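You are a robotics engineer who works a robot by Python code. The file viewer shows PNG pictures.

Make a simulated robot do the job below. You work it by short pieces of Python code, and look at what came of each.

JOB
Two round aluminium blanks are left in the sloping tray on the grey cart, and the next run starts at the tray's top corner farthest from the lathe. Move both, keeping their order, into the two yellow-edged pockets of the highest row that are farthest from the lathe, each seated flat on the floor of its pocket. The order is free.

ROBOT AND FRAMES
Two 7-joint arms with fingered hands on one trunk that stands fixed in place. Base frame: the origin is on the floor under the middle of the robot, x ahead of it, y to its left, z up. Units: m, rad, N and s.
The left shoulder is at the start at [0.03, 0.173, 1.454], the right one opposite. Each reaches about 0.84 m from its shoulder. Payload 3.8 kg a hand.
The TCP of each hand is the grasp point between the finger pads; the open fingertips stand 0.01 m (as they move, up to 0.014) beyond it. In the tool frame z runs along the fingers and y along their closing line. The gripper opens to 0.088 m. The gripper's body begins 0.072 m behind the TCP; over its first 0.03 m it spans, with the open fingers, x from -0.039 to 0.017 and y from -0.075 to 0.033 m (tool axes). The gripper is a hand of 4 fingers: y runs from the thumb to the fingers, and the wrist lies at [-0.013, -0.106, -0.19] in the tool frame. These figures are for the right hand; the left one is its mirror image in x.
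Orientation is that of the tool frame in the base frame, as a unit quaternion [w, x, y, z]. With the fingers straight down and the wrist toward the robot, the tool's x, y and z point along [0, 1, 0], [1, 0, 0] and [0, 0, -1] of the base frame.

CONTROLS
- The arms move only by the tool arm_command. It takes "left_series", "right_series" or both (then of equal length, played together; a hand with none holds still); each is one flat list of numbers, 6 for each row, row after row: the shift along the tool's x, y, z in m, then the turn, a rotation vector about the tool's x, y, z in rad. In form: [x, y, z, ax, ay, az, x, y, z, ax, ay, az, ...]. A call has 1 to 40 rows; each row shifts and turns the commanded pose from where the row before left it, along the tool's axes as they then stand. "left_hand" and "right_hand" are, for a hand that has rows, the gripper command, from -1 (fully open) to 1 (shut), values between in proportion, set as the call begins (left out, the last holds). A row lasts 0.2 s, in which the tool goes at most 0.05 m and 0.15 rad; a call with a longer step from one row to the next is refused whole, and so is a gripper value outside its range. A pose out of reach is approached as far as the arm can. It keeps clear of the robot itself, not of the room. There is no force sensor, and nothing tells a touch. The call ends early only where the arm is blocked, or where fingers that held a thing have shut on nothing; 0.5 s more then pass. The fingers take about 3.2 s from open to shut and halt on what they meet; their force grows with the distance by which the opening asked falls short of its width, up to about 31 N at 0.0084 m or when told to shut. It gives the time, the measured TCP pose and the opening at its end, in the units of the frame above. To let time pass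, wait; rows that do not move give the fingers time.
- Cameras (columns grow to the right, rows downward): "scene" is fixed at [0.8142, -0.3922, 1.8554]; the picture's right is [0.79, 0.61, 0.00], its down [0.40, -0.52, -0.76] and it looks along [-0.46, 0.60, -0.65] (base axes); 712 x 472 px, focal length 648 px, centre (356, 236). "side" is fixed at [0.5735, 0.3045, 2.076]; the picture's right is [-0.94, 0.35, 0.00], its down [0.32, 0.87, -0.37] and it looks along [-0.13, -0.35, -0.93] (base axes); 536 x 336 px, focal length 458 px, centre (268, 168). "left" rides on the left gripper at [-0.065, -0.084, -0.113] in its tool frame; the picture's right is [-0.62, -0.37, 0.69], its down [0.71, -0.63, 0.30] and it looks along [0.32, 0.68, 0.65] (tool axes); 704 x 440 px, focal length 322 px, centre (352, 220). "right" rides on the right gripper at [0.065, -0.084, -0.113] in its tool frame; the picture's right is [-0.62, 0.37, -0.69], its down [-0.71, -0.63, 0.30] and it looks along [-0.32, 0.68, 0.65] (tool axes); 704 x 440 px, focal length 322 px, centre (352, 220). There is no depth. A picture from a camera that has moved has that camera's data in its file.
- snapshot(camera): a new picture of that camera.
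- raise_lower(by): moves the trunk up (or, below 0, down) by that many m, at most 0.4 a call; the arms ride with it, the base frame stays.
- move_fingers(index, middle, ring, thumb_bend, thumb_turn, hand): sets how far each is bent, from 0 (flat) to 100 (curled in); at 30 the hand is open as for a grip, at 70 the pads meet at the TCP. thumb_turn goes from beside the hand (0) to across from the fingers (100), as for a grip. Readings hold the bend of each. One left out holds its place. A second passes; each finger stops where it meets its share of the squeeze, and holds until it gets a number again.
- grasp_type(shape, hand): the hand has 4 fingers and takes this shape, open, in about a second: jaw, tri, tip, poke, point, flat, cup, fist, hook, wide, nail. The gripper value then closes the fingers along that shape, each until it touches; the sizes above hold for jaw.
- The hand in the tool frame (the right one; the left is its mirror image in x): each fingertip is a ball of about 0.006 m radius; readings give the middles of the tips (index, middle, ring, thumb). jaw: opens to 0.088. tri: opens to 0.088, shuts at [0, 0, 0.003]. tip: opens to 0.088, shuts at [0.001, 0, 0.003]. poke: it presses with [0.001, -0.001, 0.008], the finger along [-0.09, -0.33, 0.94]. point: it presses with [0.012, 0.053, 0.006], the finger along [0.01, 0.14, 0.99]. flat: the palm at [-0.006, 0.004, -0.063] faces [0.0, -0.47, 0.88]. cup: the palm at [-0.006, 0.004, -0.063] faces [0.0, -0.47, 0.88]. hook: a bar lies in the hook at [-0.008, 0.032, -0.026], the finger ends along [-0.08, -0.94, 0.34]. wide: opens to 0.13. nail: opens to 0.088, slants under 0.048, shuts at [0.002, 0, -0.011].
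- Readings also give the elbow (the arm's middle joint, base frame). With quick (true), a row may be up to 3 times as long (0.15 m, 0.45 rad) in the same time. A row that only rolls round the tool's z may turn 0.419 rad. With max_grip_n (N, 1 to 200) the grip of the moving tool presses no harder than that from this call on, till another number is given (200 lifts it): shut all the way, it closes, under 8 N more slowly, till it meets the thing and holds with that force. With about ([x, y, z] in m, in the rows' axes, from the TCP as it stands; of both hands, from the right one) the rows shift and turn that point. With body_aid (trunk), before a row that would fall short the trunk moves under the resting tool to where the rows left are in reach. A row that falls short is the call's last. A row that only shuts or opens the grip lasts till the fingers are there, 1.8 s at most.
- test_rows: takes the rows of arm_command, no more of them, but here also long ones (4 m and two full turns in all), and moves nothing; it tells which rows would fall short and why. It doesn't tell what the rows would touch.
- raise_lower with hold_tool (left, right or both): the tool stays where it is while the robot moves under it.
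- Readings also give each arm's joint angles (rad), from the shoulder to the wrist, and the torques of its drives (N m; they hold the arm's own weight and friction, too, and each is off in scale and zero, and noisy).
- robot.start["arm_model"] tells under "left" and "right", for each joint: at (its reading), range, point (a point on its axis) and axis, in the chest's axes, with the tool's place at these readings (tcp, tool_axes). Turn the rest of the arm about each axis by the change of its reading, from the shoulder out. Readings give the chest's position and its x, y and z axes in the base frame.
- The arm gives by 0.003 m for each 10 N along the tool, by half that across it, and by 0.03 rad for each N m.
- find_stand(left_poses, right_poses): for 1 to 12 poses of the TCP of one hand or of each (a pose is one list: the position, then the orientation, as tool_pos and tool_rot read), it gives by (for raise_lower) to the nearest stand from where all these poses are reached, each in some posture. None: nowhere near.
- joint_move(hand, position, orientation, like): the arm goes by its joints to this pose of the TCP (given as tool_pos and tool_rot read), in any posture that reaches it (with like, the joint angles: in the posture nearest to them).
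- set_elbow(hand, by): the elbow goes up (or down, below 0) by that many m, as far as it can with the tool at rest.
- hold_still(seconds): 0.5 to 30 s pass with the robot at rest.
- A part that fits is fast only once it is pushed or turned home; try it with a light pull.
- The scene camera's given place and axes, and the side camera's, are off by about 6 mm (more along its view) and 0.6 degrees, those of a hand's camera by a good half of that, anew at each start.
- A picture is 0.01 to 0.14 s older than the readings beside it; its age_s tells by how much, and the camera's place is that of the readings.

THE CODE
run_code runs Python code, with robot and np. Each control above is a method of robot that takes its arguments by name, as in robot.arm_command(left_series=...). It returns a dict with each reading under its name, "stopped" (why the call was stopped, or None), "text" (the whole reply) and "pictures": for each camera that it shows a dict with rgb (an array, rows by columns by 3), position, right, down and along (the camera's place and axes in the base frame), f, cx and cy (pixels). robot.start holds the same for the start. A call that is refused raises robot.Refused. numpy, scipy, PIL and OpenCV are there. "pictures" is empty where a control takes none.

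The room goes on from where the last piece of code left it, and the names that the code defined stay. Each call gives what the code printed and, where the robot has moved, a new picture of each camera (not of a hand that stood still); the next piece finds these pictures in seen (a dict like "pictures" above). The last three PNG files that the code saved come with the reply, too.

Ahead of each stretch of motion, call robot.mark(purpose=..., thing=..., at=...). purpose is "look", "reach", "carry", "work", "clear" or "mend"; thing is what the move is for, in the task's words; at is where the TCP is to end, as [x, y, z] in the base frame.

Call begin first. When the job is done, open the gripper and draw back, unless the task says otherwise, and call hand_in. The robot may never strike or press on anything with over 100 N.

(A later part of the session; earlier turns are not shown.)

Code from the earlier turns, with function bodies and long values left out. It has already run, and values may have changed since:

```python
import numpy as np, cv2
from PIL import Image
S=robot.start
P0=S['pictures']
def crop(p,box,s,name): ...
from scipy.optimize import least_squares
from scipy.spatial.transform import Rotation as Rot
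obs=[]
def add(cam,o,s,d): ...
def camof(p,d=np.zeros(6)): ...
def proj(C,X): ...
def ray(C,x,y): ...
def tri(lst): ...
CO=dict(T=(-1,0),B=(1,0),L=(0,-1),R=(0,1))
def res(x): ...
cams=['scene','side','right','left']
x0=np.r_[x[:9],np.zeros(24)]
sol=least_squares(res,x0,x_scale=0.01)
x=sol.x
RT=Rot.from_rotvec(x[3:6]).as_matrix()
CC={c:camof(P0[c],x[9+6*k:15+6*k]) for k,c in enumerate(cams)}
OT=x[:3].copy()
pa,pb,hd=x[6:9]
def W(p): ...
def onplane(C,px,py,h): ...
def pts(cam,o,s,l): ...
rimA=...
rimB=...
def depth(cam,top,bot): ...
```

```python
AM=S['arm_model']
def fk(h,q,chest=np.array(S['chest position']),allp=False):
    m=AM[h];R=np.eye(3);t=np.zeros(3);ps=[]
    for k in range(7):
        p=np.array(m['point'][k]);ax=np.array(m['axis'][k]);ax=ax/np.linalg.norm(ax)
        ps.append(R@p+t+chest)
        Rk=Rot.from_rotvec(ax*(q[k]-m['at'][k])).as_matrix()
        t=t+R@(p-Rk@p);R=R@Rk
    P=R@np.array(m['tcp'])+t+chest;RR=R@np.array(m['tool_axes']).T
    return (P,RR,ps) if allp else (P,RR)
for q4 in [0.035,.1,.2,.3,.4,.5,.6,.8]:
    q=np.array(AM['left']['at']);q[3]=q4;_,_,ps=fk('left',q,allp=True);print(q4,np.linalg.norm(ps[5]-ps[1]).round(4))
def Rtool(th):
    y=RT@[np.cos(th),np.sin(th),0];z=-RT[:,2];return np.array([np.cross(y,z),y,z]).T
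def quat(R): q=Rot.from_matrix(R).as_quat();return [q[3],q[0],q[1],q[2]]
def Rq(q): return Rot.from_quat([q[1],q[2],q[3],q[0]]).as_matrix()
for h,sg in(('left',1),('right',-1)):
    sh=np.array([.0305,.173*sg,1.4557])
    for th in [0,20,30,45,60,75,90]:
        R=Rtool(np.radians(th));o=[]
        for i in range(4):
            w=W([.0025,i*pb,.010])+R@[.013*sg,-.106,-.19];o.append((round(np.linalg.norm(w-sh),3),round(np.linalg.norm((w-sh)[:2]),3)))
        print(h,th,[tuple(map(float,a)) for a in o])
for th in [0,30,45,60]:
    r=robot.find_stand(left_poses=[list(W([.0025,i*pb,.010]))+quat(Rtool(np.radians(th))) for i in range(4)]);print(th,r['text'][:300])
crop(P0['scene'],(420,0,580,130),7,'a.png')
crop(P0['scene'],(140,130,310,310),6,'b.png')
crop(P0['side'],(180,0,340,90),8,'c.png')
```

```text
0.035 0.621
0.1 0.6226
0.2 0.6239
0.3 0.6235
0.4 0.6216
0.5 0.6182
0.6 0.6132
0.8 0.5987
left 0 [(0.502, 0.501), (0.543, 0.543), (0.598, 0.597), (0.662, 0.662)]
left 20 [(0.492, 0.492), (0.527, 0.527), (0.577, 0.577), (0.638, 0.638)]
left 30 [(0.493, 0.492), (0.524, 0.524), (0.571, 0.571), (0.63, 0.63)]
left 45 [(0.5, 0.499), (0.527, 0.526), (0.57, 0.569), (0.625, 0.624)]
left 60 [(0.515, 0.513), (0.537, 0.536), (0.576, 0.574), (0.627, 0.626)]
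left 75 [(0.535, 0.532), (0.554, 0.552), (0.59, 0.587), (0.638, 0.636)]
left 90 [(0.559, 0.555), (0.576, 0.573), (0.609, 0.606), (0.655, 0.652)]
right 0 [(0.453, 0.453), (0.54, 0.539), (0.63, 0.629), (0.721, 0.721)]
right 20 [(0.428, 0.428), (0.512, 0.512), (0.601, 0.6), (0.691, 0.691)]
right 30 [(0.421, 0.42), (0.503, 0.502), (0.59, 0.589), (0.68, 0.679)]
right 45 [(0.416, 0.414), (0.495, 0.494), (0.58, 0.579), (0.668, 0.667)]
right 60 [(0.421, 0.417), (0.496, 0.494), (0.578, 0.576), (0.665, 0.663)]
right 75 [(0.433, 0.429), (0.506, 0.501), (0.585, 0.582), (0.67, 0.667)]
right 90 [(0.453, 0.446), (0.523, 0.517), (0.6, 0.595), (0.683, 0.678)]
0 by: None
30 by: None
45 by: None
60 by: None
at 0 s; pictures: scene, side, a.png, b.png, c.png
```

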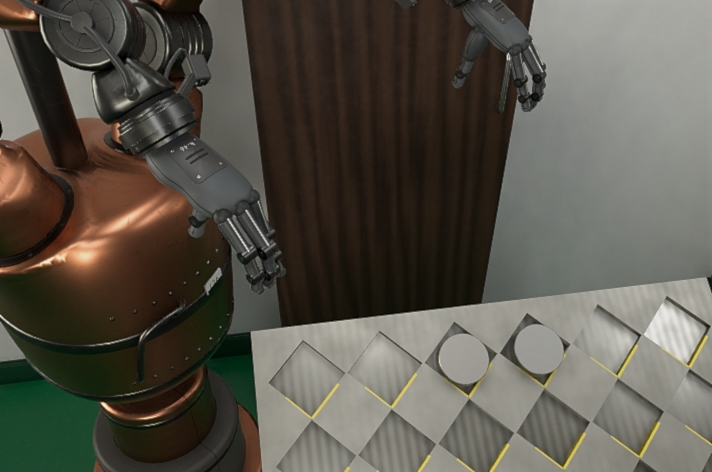

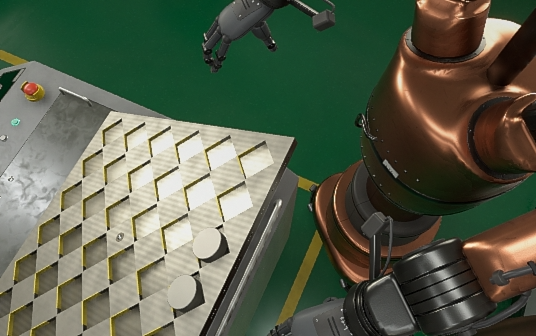

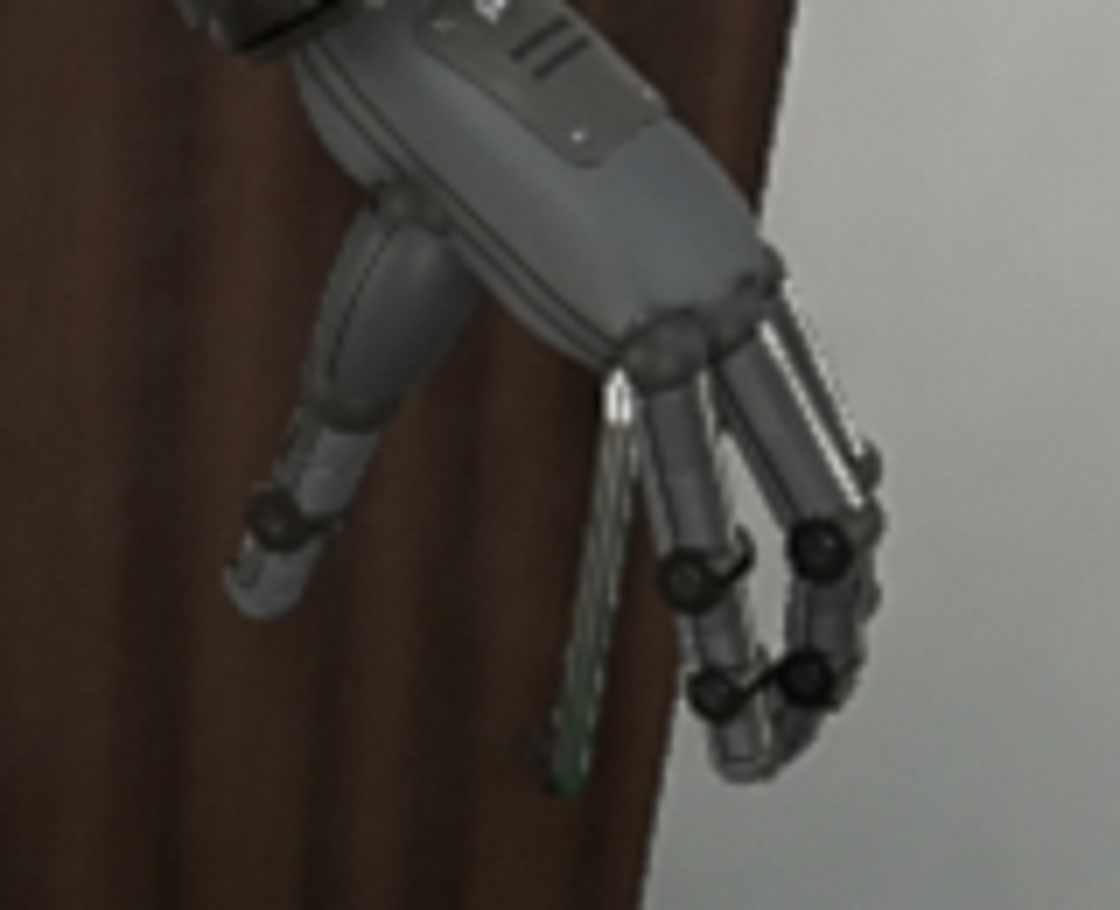

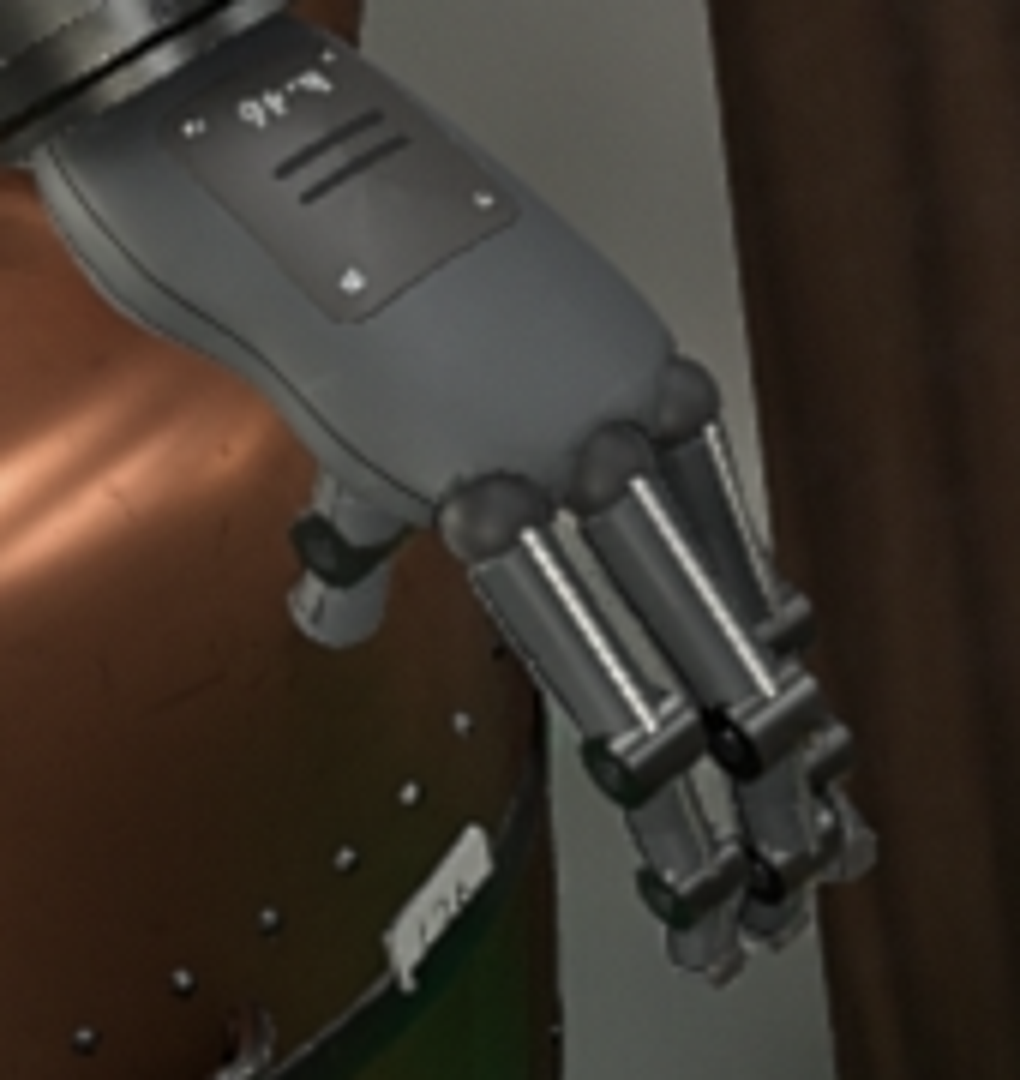

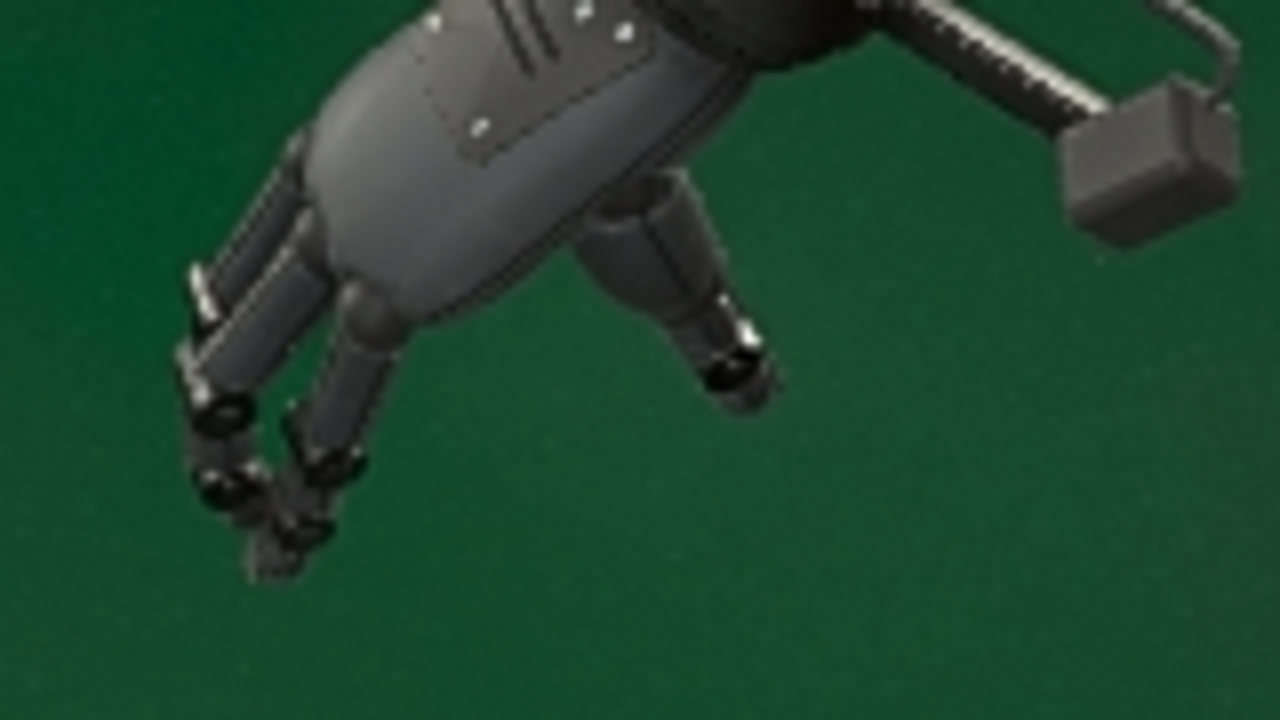

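```python
def toolray(C,px,py,P,R,xpl=0):
    d=ray(C,px,py)@R;c=(C['c']-P)@R;return c+d*(xpl-c[0])/d[0]
PL,RL=np.array(S['left_tool_pos']),Rq(S['left_tool_rot']);PR,RR=np.array(S['right_tool_pos']),Rq(S['right_tool_rot'])
for q in [(430,392),(395,372),(350,350),(225,280)]: print(toolray(CC['left'],*q,PL,RL).round(4))
for q in [(280,385),(315,365),(360,340),(487,270)]: print(toolray(CC['right'],*q,PR,RR).round(4))
def overlay(p,C,box,s,name,curves=(),balls=()):
    im=np.array(Image.fromarray(p['rgb']).crop(box).resize(((box[2]-box[0])*s,(box[3]-box[1])*s),Image.BICUBIC))
    for X,col in curves:
        X=np.asarray(X)
        if (((X-C['c'])@C['R'])[:,2]<0.02).any(): continue
        q=(proj(C,X)-box[:2])*s;cv2.polylines(im,[np.round((q-.5)*16).astype(np.int32)],False,col,1,cv2.LINE_AA,4)
    for X in balls:
        q=(proj(C,X)[0]-box[:2])*s;r=.006*C['f']/((X-C['c'])@C['R'])[2]*s
        if r>0: cv2.circle(im,tuple(int(v) for v in np.round(q)),int(r),(0,255,255),1,cv2.LINE_AA)
    Image.fromarray(im).save(name)
def pocket(i,j=0,h=0): return W([[j*pa+CO[c][0]*hd,i*pb+CO[c][1]*hd,h] for c in 'TLBRT'])
def circ(a,b,h,r): t=np.linspace(0,2*np.pi,73);return W(np.c_[a+r*np.cos(t),b+r*np.sin(t),h+0*t])
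def tips(r,h): return np.array(r[h+'_tool_pos'])+np.array(r[h+'_fingertips'])@Rq(r[h+'_tool_rot']).T
cur=[(pocket(i,j),(255,0,0)) for i in range(6) for j in range(3)]+[(circ(.0026,i*pb,.0133,.0318),(0,255,0)) for i in(2,3)]
overlay(P0['scene'],CC['scene'],(170,200,712,440),3,'a.png',cur,list(tips(S,'right')))
overlay(P0['left'],CC['left'],(260,60,704,420),3,'b.png',cur,list(tips(S,'left')))
overlay(P0['right'],CC['right'],(40,0,440,420),3,'c.png',cur,list(tips(S,'right')))
for back in [.004,.008,.012,.016,.02,.025,.03]:
    R=Rtool(np.radians(48));p=W([.0025,3*pb,.012])-[back,0,0]
    w=p+R@[.0126,-.106,-.19]
    r=robot.find_stand(left_poses=[list(p)+quat(R)]);print(back,np.linalg.norm(w-[.0305,.1727,1.4557]).round(4),r['text'][:200])
```

```text
[ 0.     -0.05    0.0076]
[ 0.     -0.0419 -0.0085]
[ 0.     -0.0338 -0.0282]
[ 0.     -0.0122 -0.0718]
[ 0.     -0.0495  0.0035]
[ 0.     -0.0416 -0.012 ]
[ 0.     -0.0326 -0.0302]
[ 0.     -0.0117 -0.0732]
0.004 0.6213 by: None
0.008 0.6173 by: None
0.012 0.6134 by: None
0.016 0.6094 by: None
0.02 0.6055 by: None
0.025 0.6005 by: None
0.03 0.5956 by: None
at 0 s; pictures: scene, side, a.png, b.png, c.png
```

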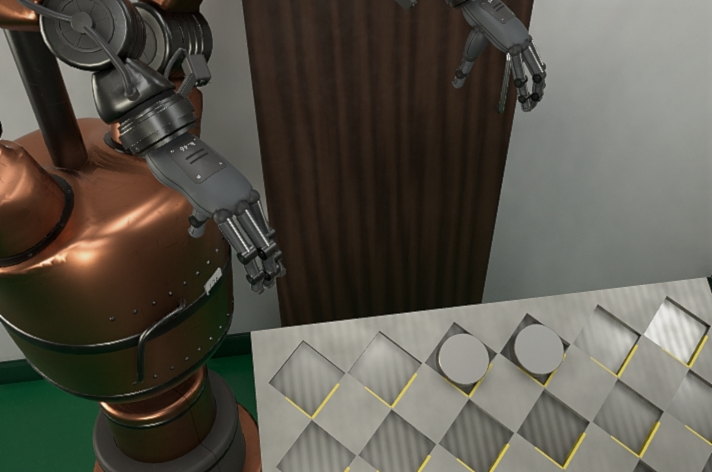

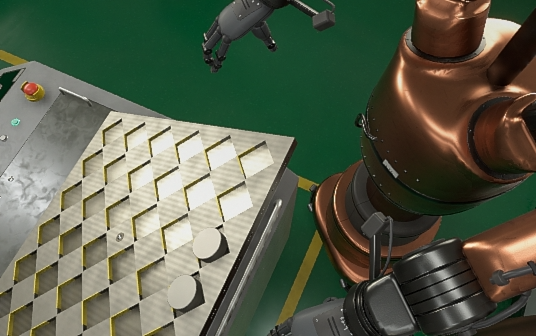

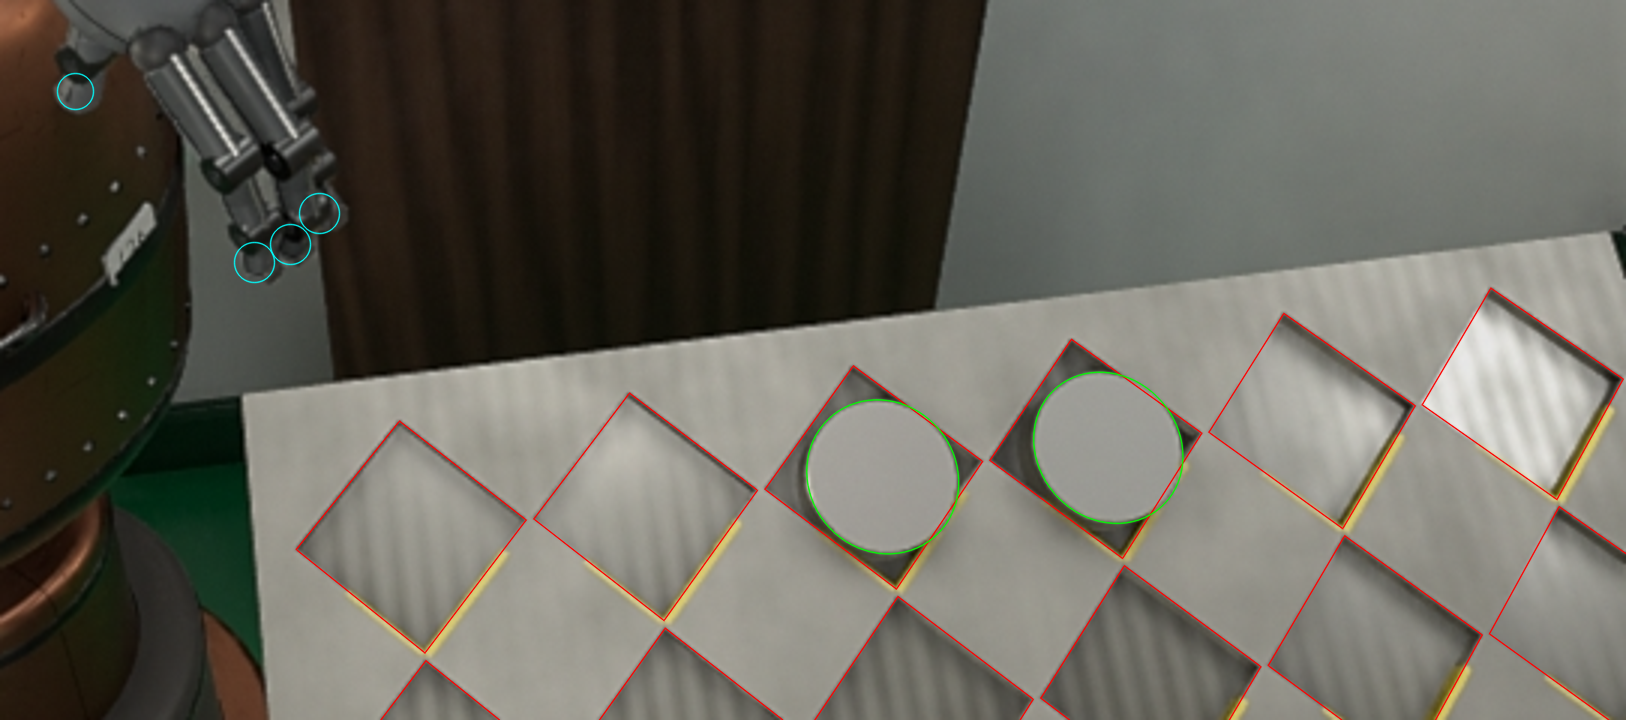

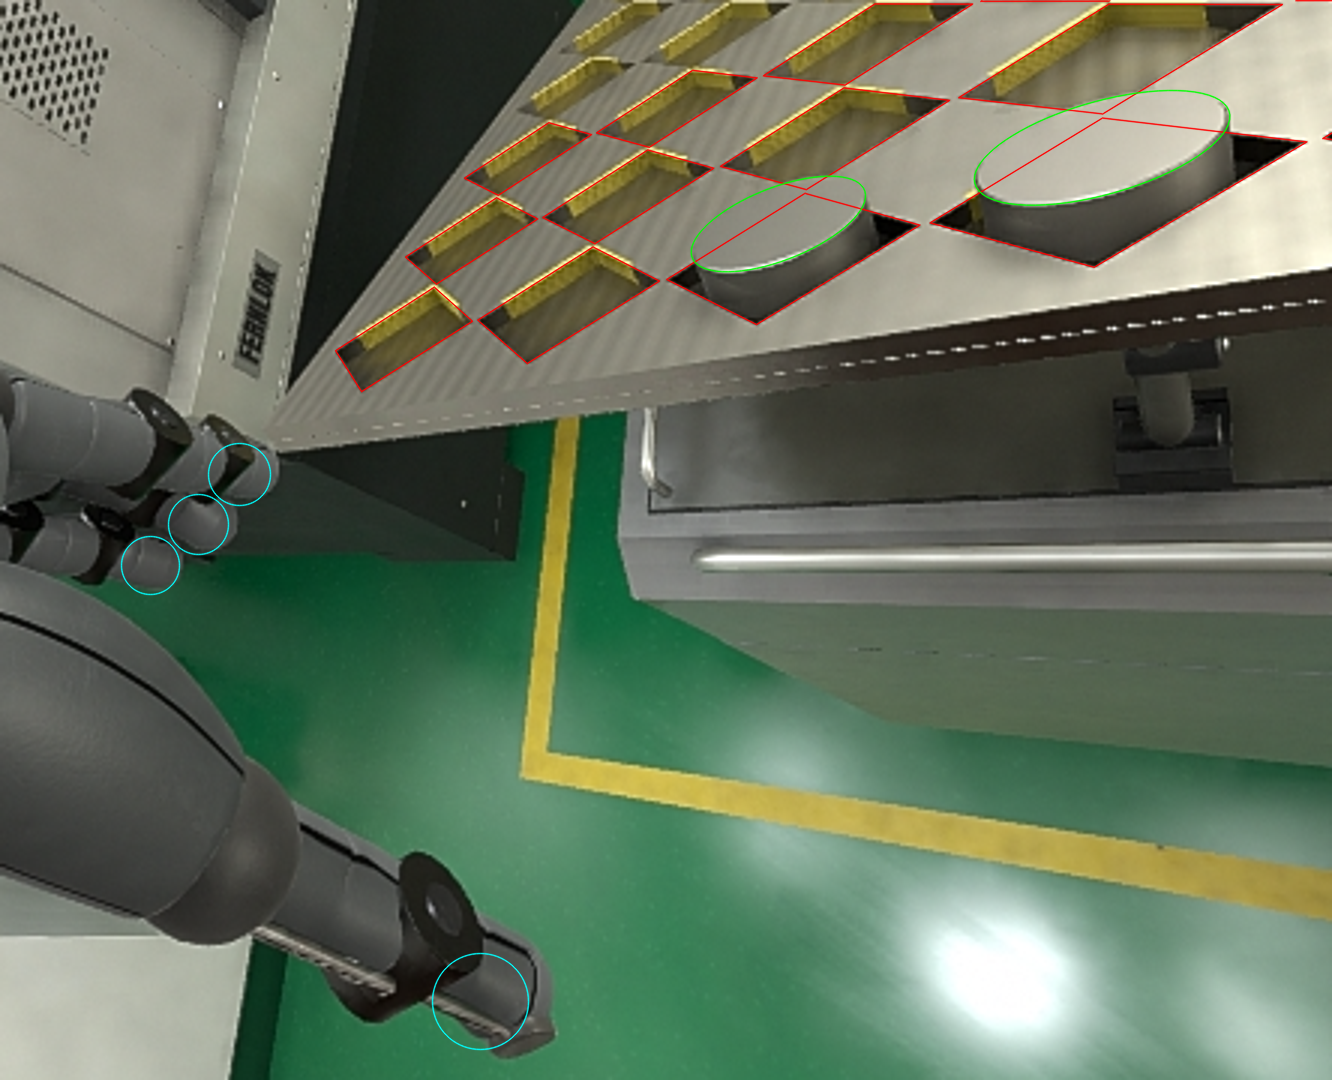

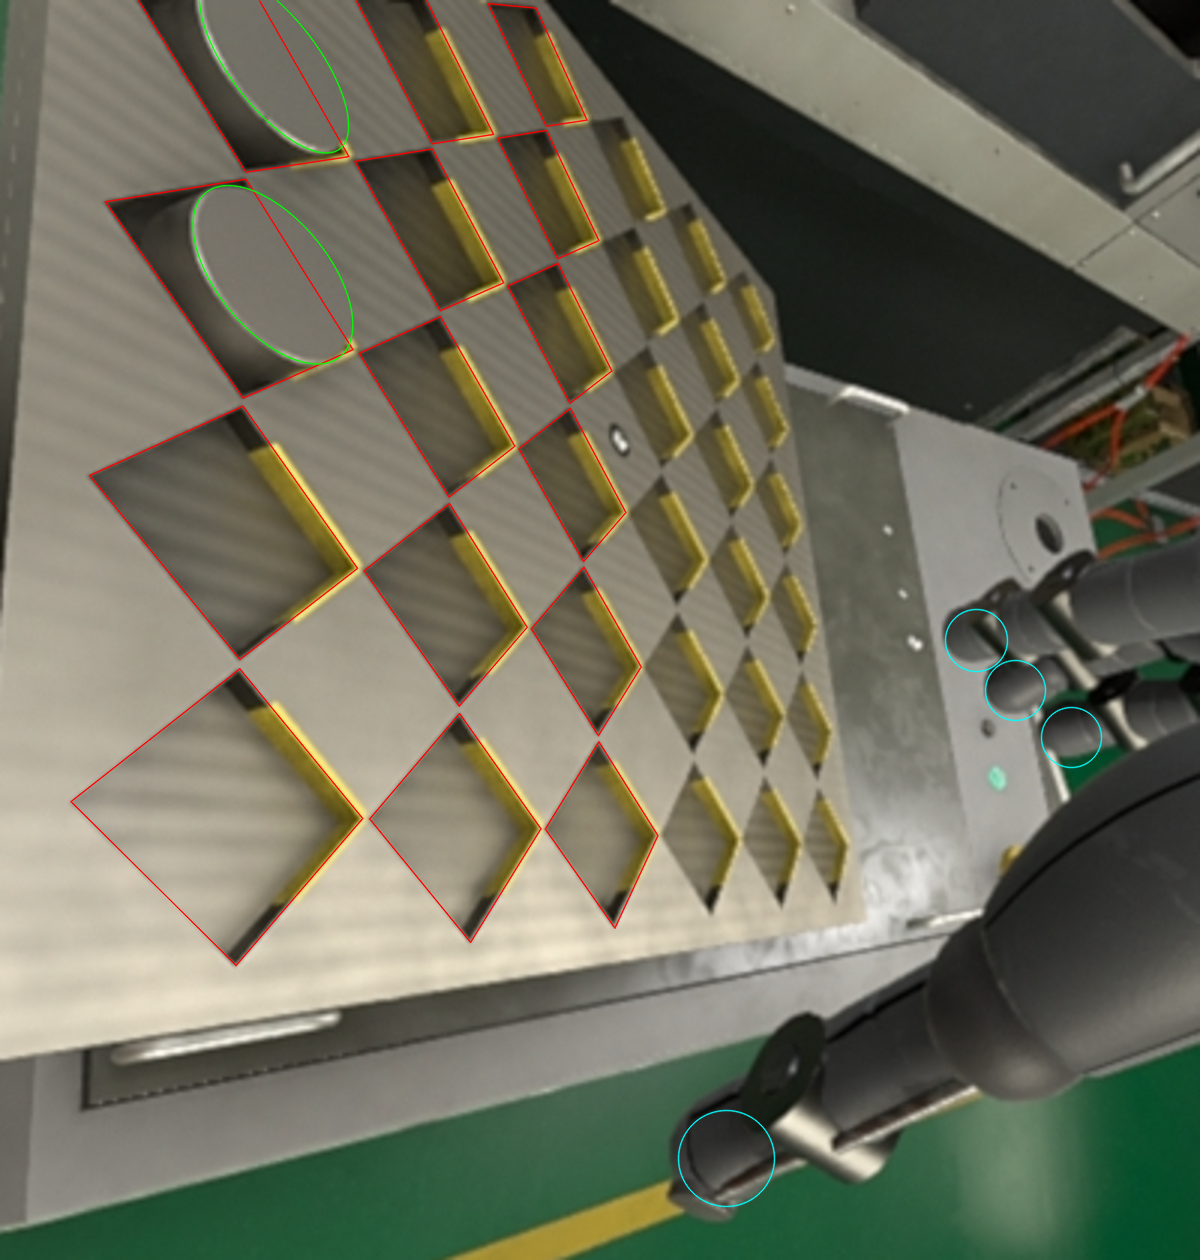

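```python
def rows_from(poses):
    out=[]
    for (p0,R0),(p1,R1) in zip(poses[:-1],poses[1:]):
        out+=list(R0.T@(p1-p0))+list(Rot.from_matrix(R0.T@R1).as_rotvec())
    return [float(v) for v in out]
def lin(p0,R0,p1,R1,n):
    rv=Rot.from_matrix(R0.T@R1).as_rotvec()
    return [(p0+(p1-p0)*s,R0@Rot.from_rotvec(rv*s).as_matrix()) for s in np.arange(1,n+1)/n]
R=Rtool(np.radians(48));p=W([.0025,3*pb,.012])
path=[(PL,RL)]+lin(PL,RL,p-[.06,0,0],R,10)+lin(p-[.06,0,0],R,p,R,20)
r=robot.test_rows(left_series=rows_from(path));print(r['text'])
R=Rtool(np.radians(55));p=W([.0025,2*pb,.012])
path=[(PR,RR)]+lin(PR,RR,p-[.06,0,0],R,10)+lin(p-[.06,0,0],R,p+[.06,0,0],R,30)
r=robot.test_rows(right_series=rows_from(path));print(r['text'])
```

```text
every row is in reach
left fingertips at the last pose, as now bent (base frame): [[0.73, 0.161, 1.2], [0.731, 0.175, 1.204], [0.732, 0.187, 1.211], [0.638, 0.154, 1.235]]
right hand would fall short: row 38, 39, 40 (row 38: the arm is stretched; short by 0.003 m and 0.0 rad; no clear posture reaches the last pose from here; it does with the tool turned by [0.384, -0.262, -0.244] rad about the base axes; with body_aid the robot looks for a place from which the rows are in reach)
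right fingertips at the last pose, as now bent (base frame): [[0.719, 0.108, 1.208], [0.721, 0.096, 1.201], [0.724, 0.082, 1.198], [0.628, 0.08, 1.234]]
at 0 s; pictures: scene, side
```

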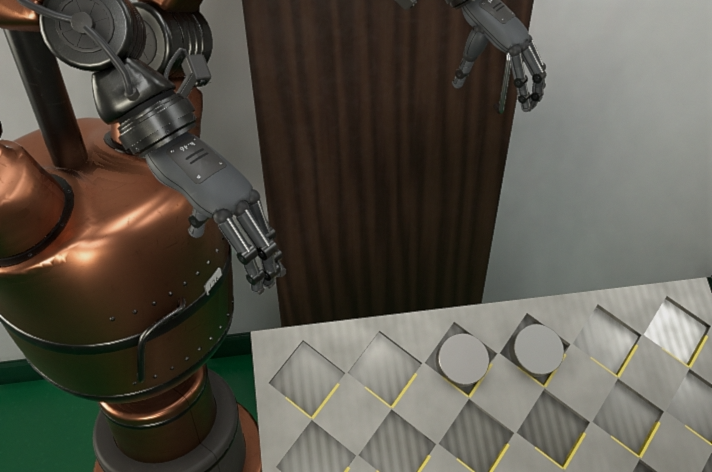

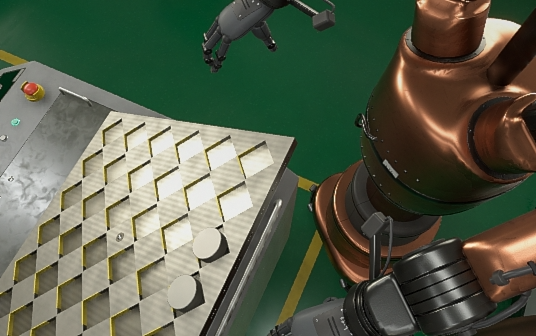

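```python
def ease(n): s=np.arange(1,n+1)/n;return s*s*(3-2*s)
def bez(ctrl,R0,R1,n,rot_end=1.0,rot_start=0.0):
    from math import comb
    m=len(ctrl)-1;rv=Rot.from_matrix(R0.T@R1).as_rotvec()
    return [(sum(comb(m,k)*s**k*(1-s)**(m-k)*np.asarray(c) for k,c in enumerate(ctrl)),R0@Rot.from_rotvec(rv*np.clip((s-rot_start)/(rot_end-rot_start),0,1)).as_matrix()) for s in ease(n)]
CMD={'left':(PL,RL),'right':(PR,RR)}
def Tf(X): return (np.asarray(X)-OT)@RT
def report(r,h):
    p,R=np.array(r[h+'_tool_pos']),Rq(r[h+'_tool_rot'])
    print('t',r['t'],'stopped',r['stopped'],'pos',p,'err(tray)',((p-CMD[h][0])@RT).round(4),'roterr(tool)',Rot.from_matrix(CMD[h][1].T@R).as_rotvec().round(4))
    print(' opening',r[h+'_opening'],'bend',r[h+'_bend'],'tips',r[h+'_fingertips']);print(' tips(tray)',Tf(tips(r,h)).round(4).tolist())
    print(' q',r[h+'_joint angles'],'tau',r[h+'_joint torques'],'chest',r['chest position'],'elbow',r[h+'_elbow'])
def go(paths,**kw):
    a={}
    for h,path in paths.items():
        rw=rows_from([CMD[h]]+path);m=np.array(rw).reshape(-1,6)
        assert np.linalg.norm(m[:,:3],axis=1).max()<.05 and np.linalg.norm(m[:,3:],axis=1).max()<.15
        a[h+'_series']=rw
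    r=robot.arm_command(**a,**kw)
    for h,path in paths.items(): CMD[h]=path[-1];report(r,h)
    return r
N=RT[:,2]
RA=Rtool(np.radians(50))
gA=W([.0026,2*pb,.0135])+RA@[.0045,0,0]
pre=gA+.04*N
path=bez([PR,pre+.07*N+[-.02,0,0],pre],RR,RA,12,rot_end=.9)
full=[CMD['right']]+path+[(gA,RA),(gA+.035*N,RA)]+lin(gA+.035*N,RA,gA+.035*N-2*pb*RT[:,1],RA,5)+[(gA-2*pb*RT[:,1],RA)]
t=robot.test_rows(right_series=rows_from(full))['text'];print(t)
if t.startswith('every row'):
    robot.mark(purpose='reach',thing='round aluminium blank farther from the lathe',at=[float(v) for v in gA])
    r1=go({'right':path},right_hand=-0.78)
    print(r1['pictures'].keys())
```

```text
every row is in reach
right fingertips at the last pose, as now bent (base frame): [[0.523, -0.031, 1.207], [0.524, -0.044, 1.201], [0.526, -0.058, 1.198], [0.431, -0.051, 1.237]]
t 2.9 stopped None pos [0.6295 0.0825 1.257 ] err(tray) [-0.0009  0.0003 -0.0004] roterr(tool) [-0.0009 -0.0008  0.0008]
 opening 0.0806 bend [33.0, 34.0, 35.0, 34.0, 98.0] tips [[0.0055, 0.0451, 0.0039], [-0.009, 0.0452, 0.0045], [-0.0225, 0.0446, 0.0], [0.0005, -0.045, 0.0027]]
 tips(tray) [[0.023, 0.2365, 0.0492], [0.0342, 0.2272, 0.0486], [0.0441, 0.2181, 0.0531], [-0.0311, 0.1643, 0.0503]]
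 q [-0.133, 1.253, 0.309, 0.908, -0.471, 0.74, 0.476] tau [-6.42, -16.93, 3.28, -4.47, 0.11, -0.34, 0.0] chest [0.0009, -0.0007, 1.4554] elbow [0.3456, -0.1475, 1.5382]
dict_keys([])
at 3 s; pictures: scene, right, side
```

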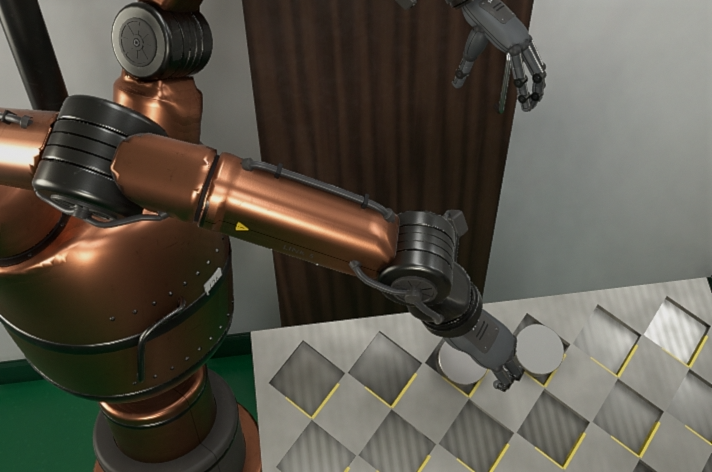

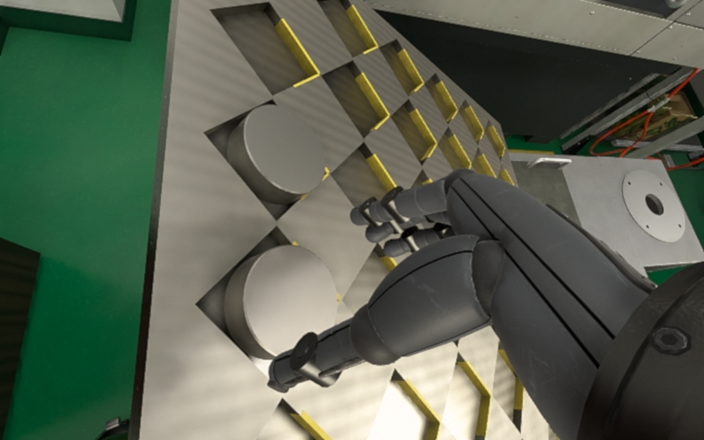

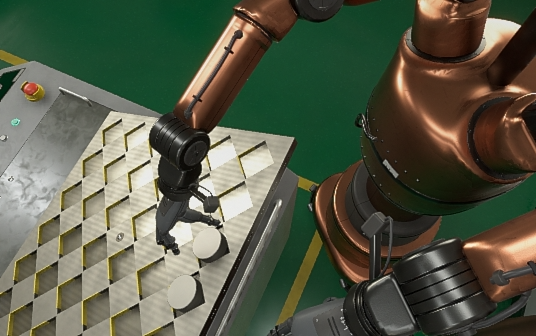

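```python
P1=dict(seen)
dR=x[9+12:9+18]
C=camof(P1['right'],dR)
overlay(P1['right'],C,(170,0,450,240),5,'a.png',cur,list(tips(r1,'right')))
overlay(P1['right'],C,(170,200,450,440),5,'b.png',cur,list(tips(r1,'right')))
overlay(P1['side'],CC['side'],(140,180,250,290),9,'c.png',cur,list(tips(r1,'right')))
for p,r in((P0['right'],S),(P1['right'],r1)):
    R=Rq(r['right_tool_rot']);print((np.array(p['position'])-r['right_tool_pos'])@R,(R.T@camof(p)['R']).round(4).tolist())
```

```text
[ 0.0641 -0.084  -0.1137] [[-0.6189, -0.7157, -0.3236], [0.3699, -0.6291, 0.6837], [-0.6929, 0.3034, 0.6541]]
[ 0.06514915 -0.08523828 -0.11462025] [[-0.6193, -0.7161, -0.322], [0.3708, -0.6282, 0.684], [-0.6921, 0.3042, 0.6546]]
at 3 s; pictures: a.png, b.png, c.png
```

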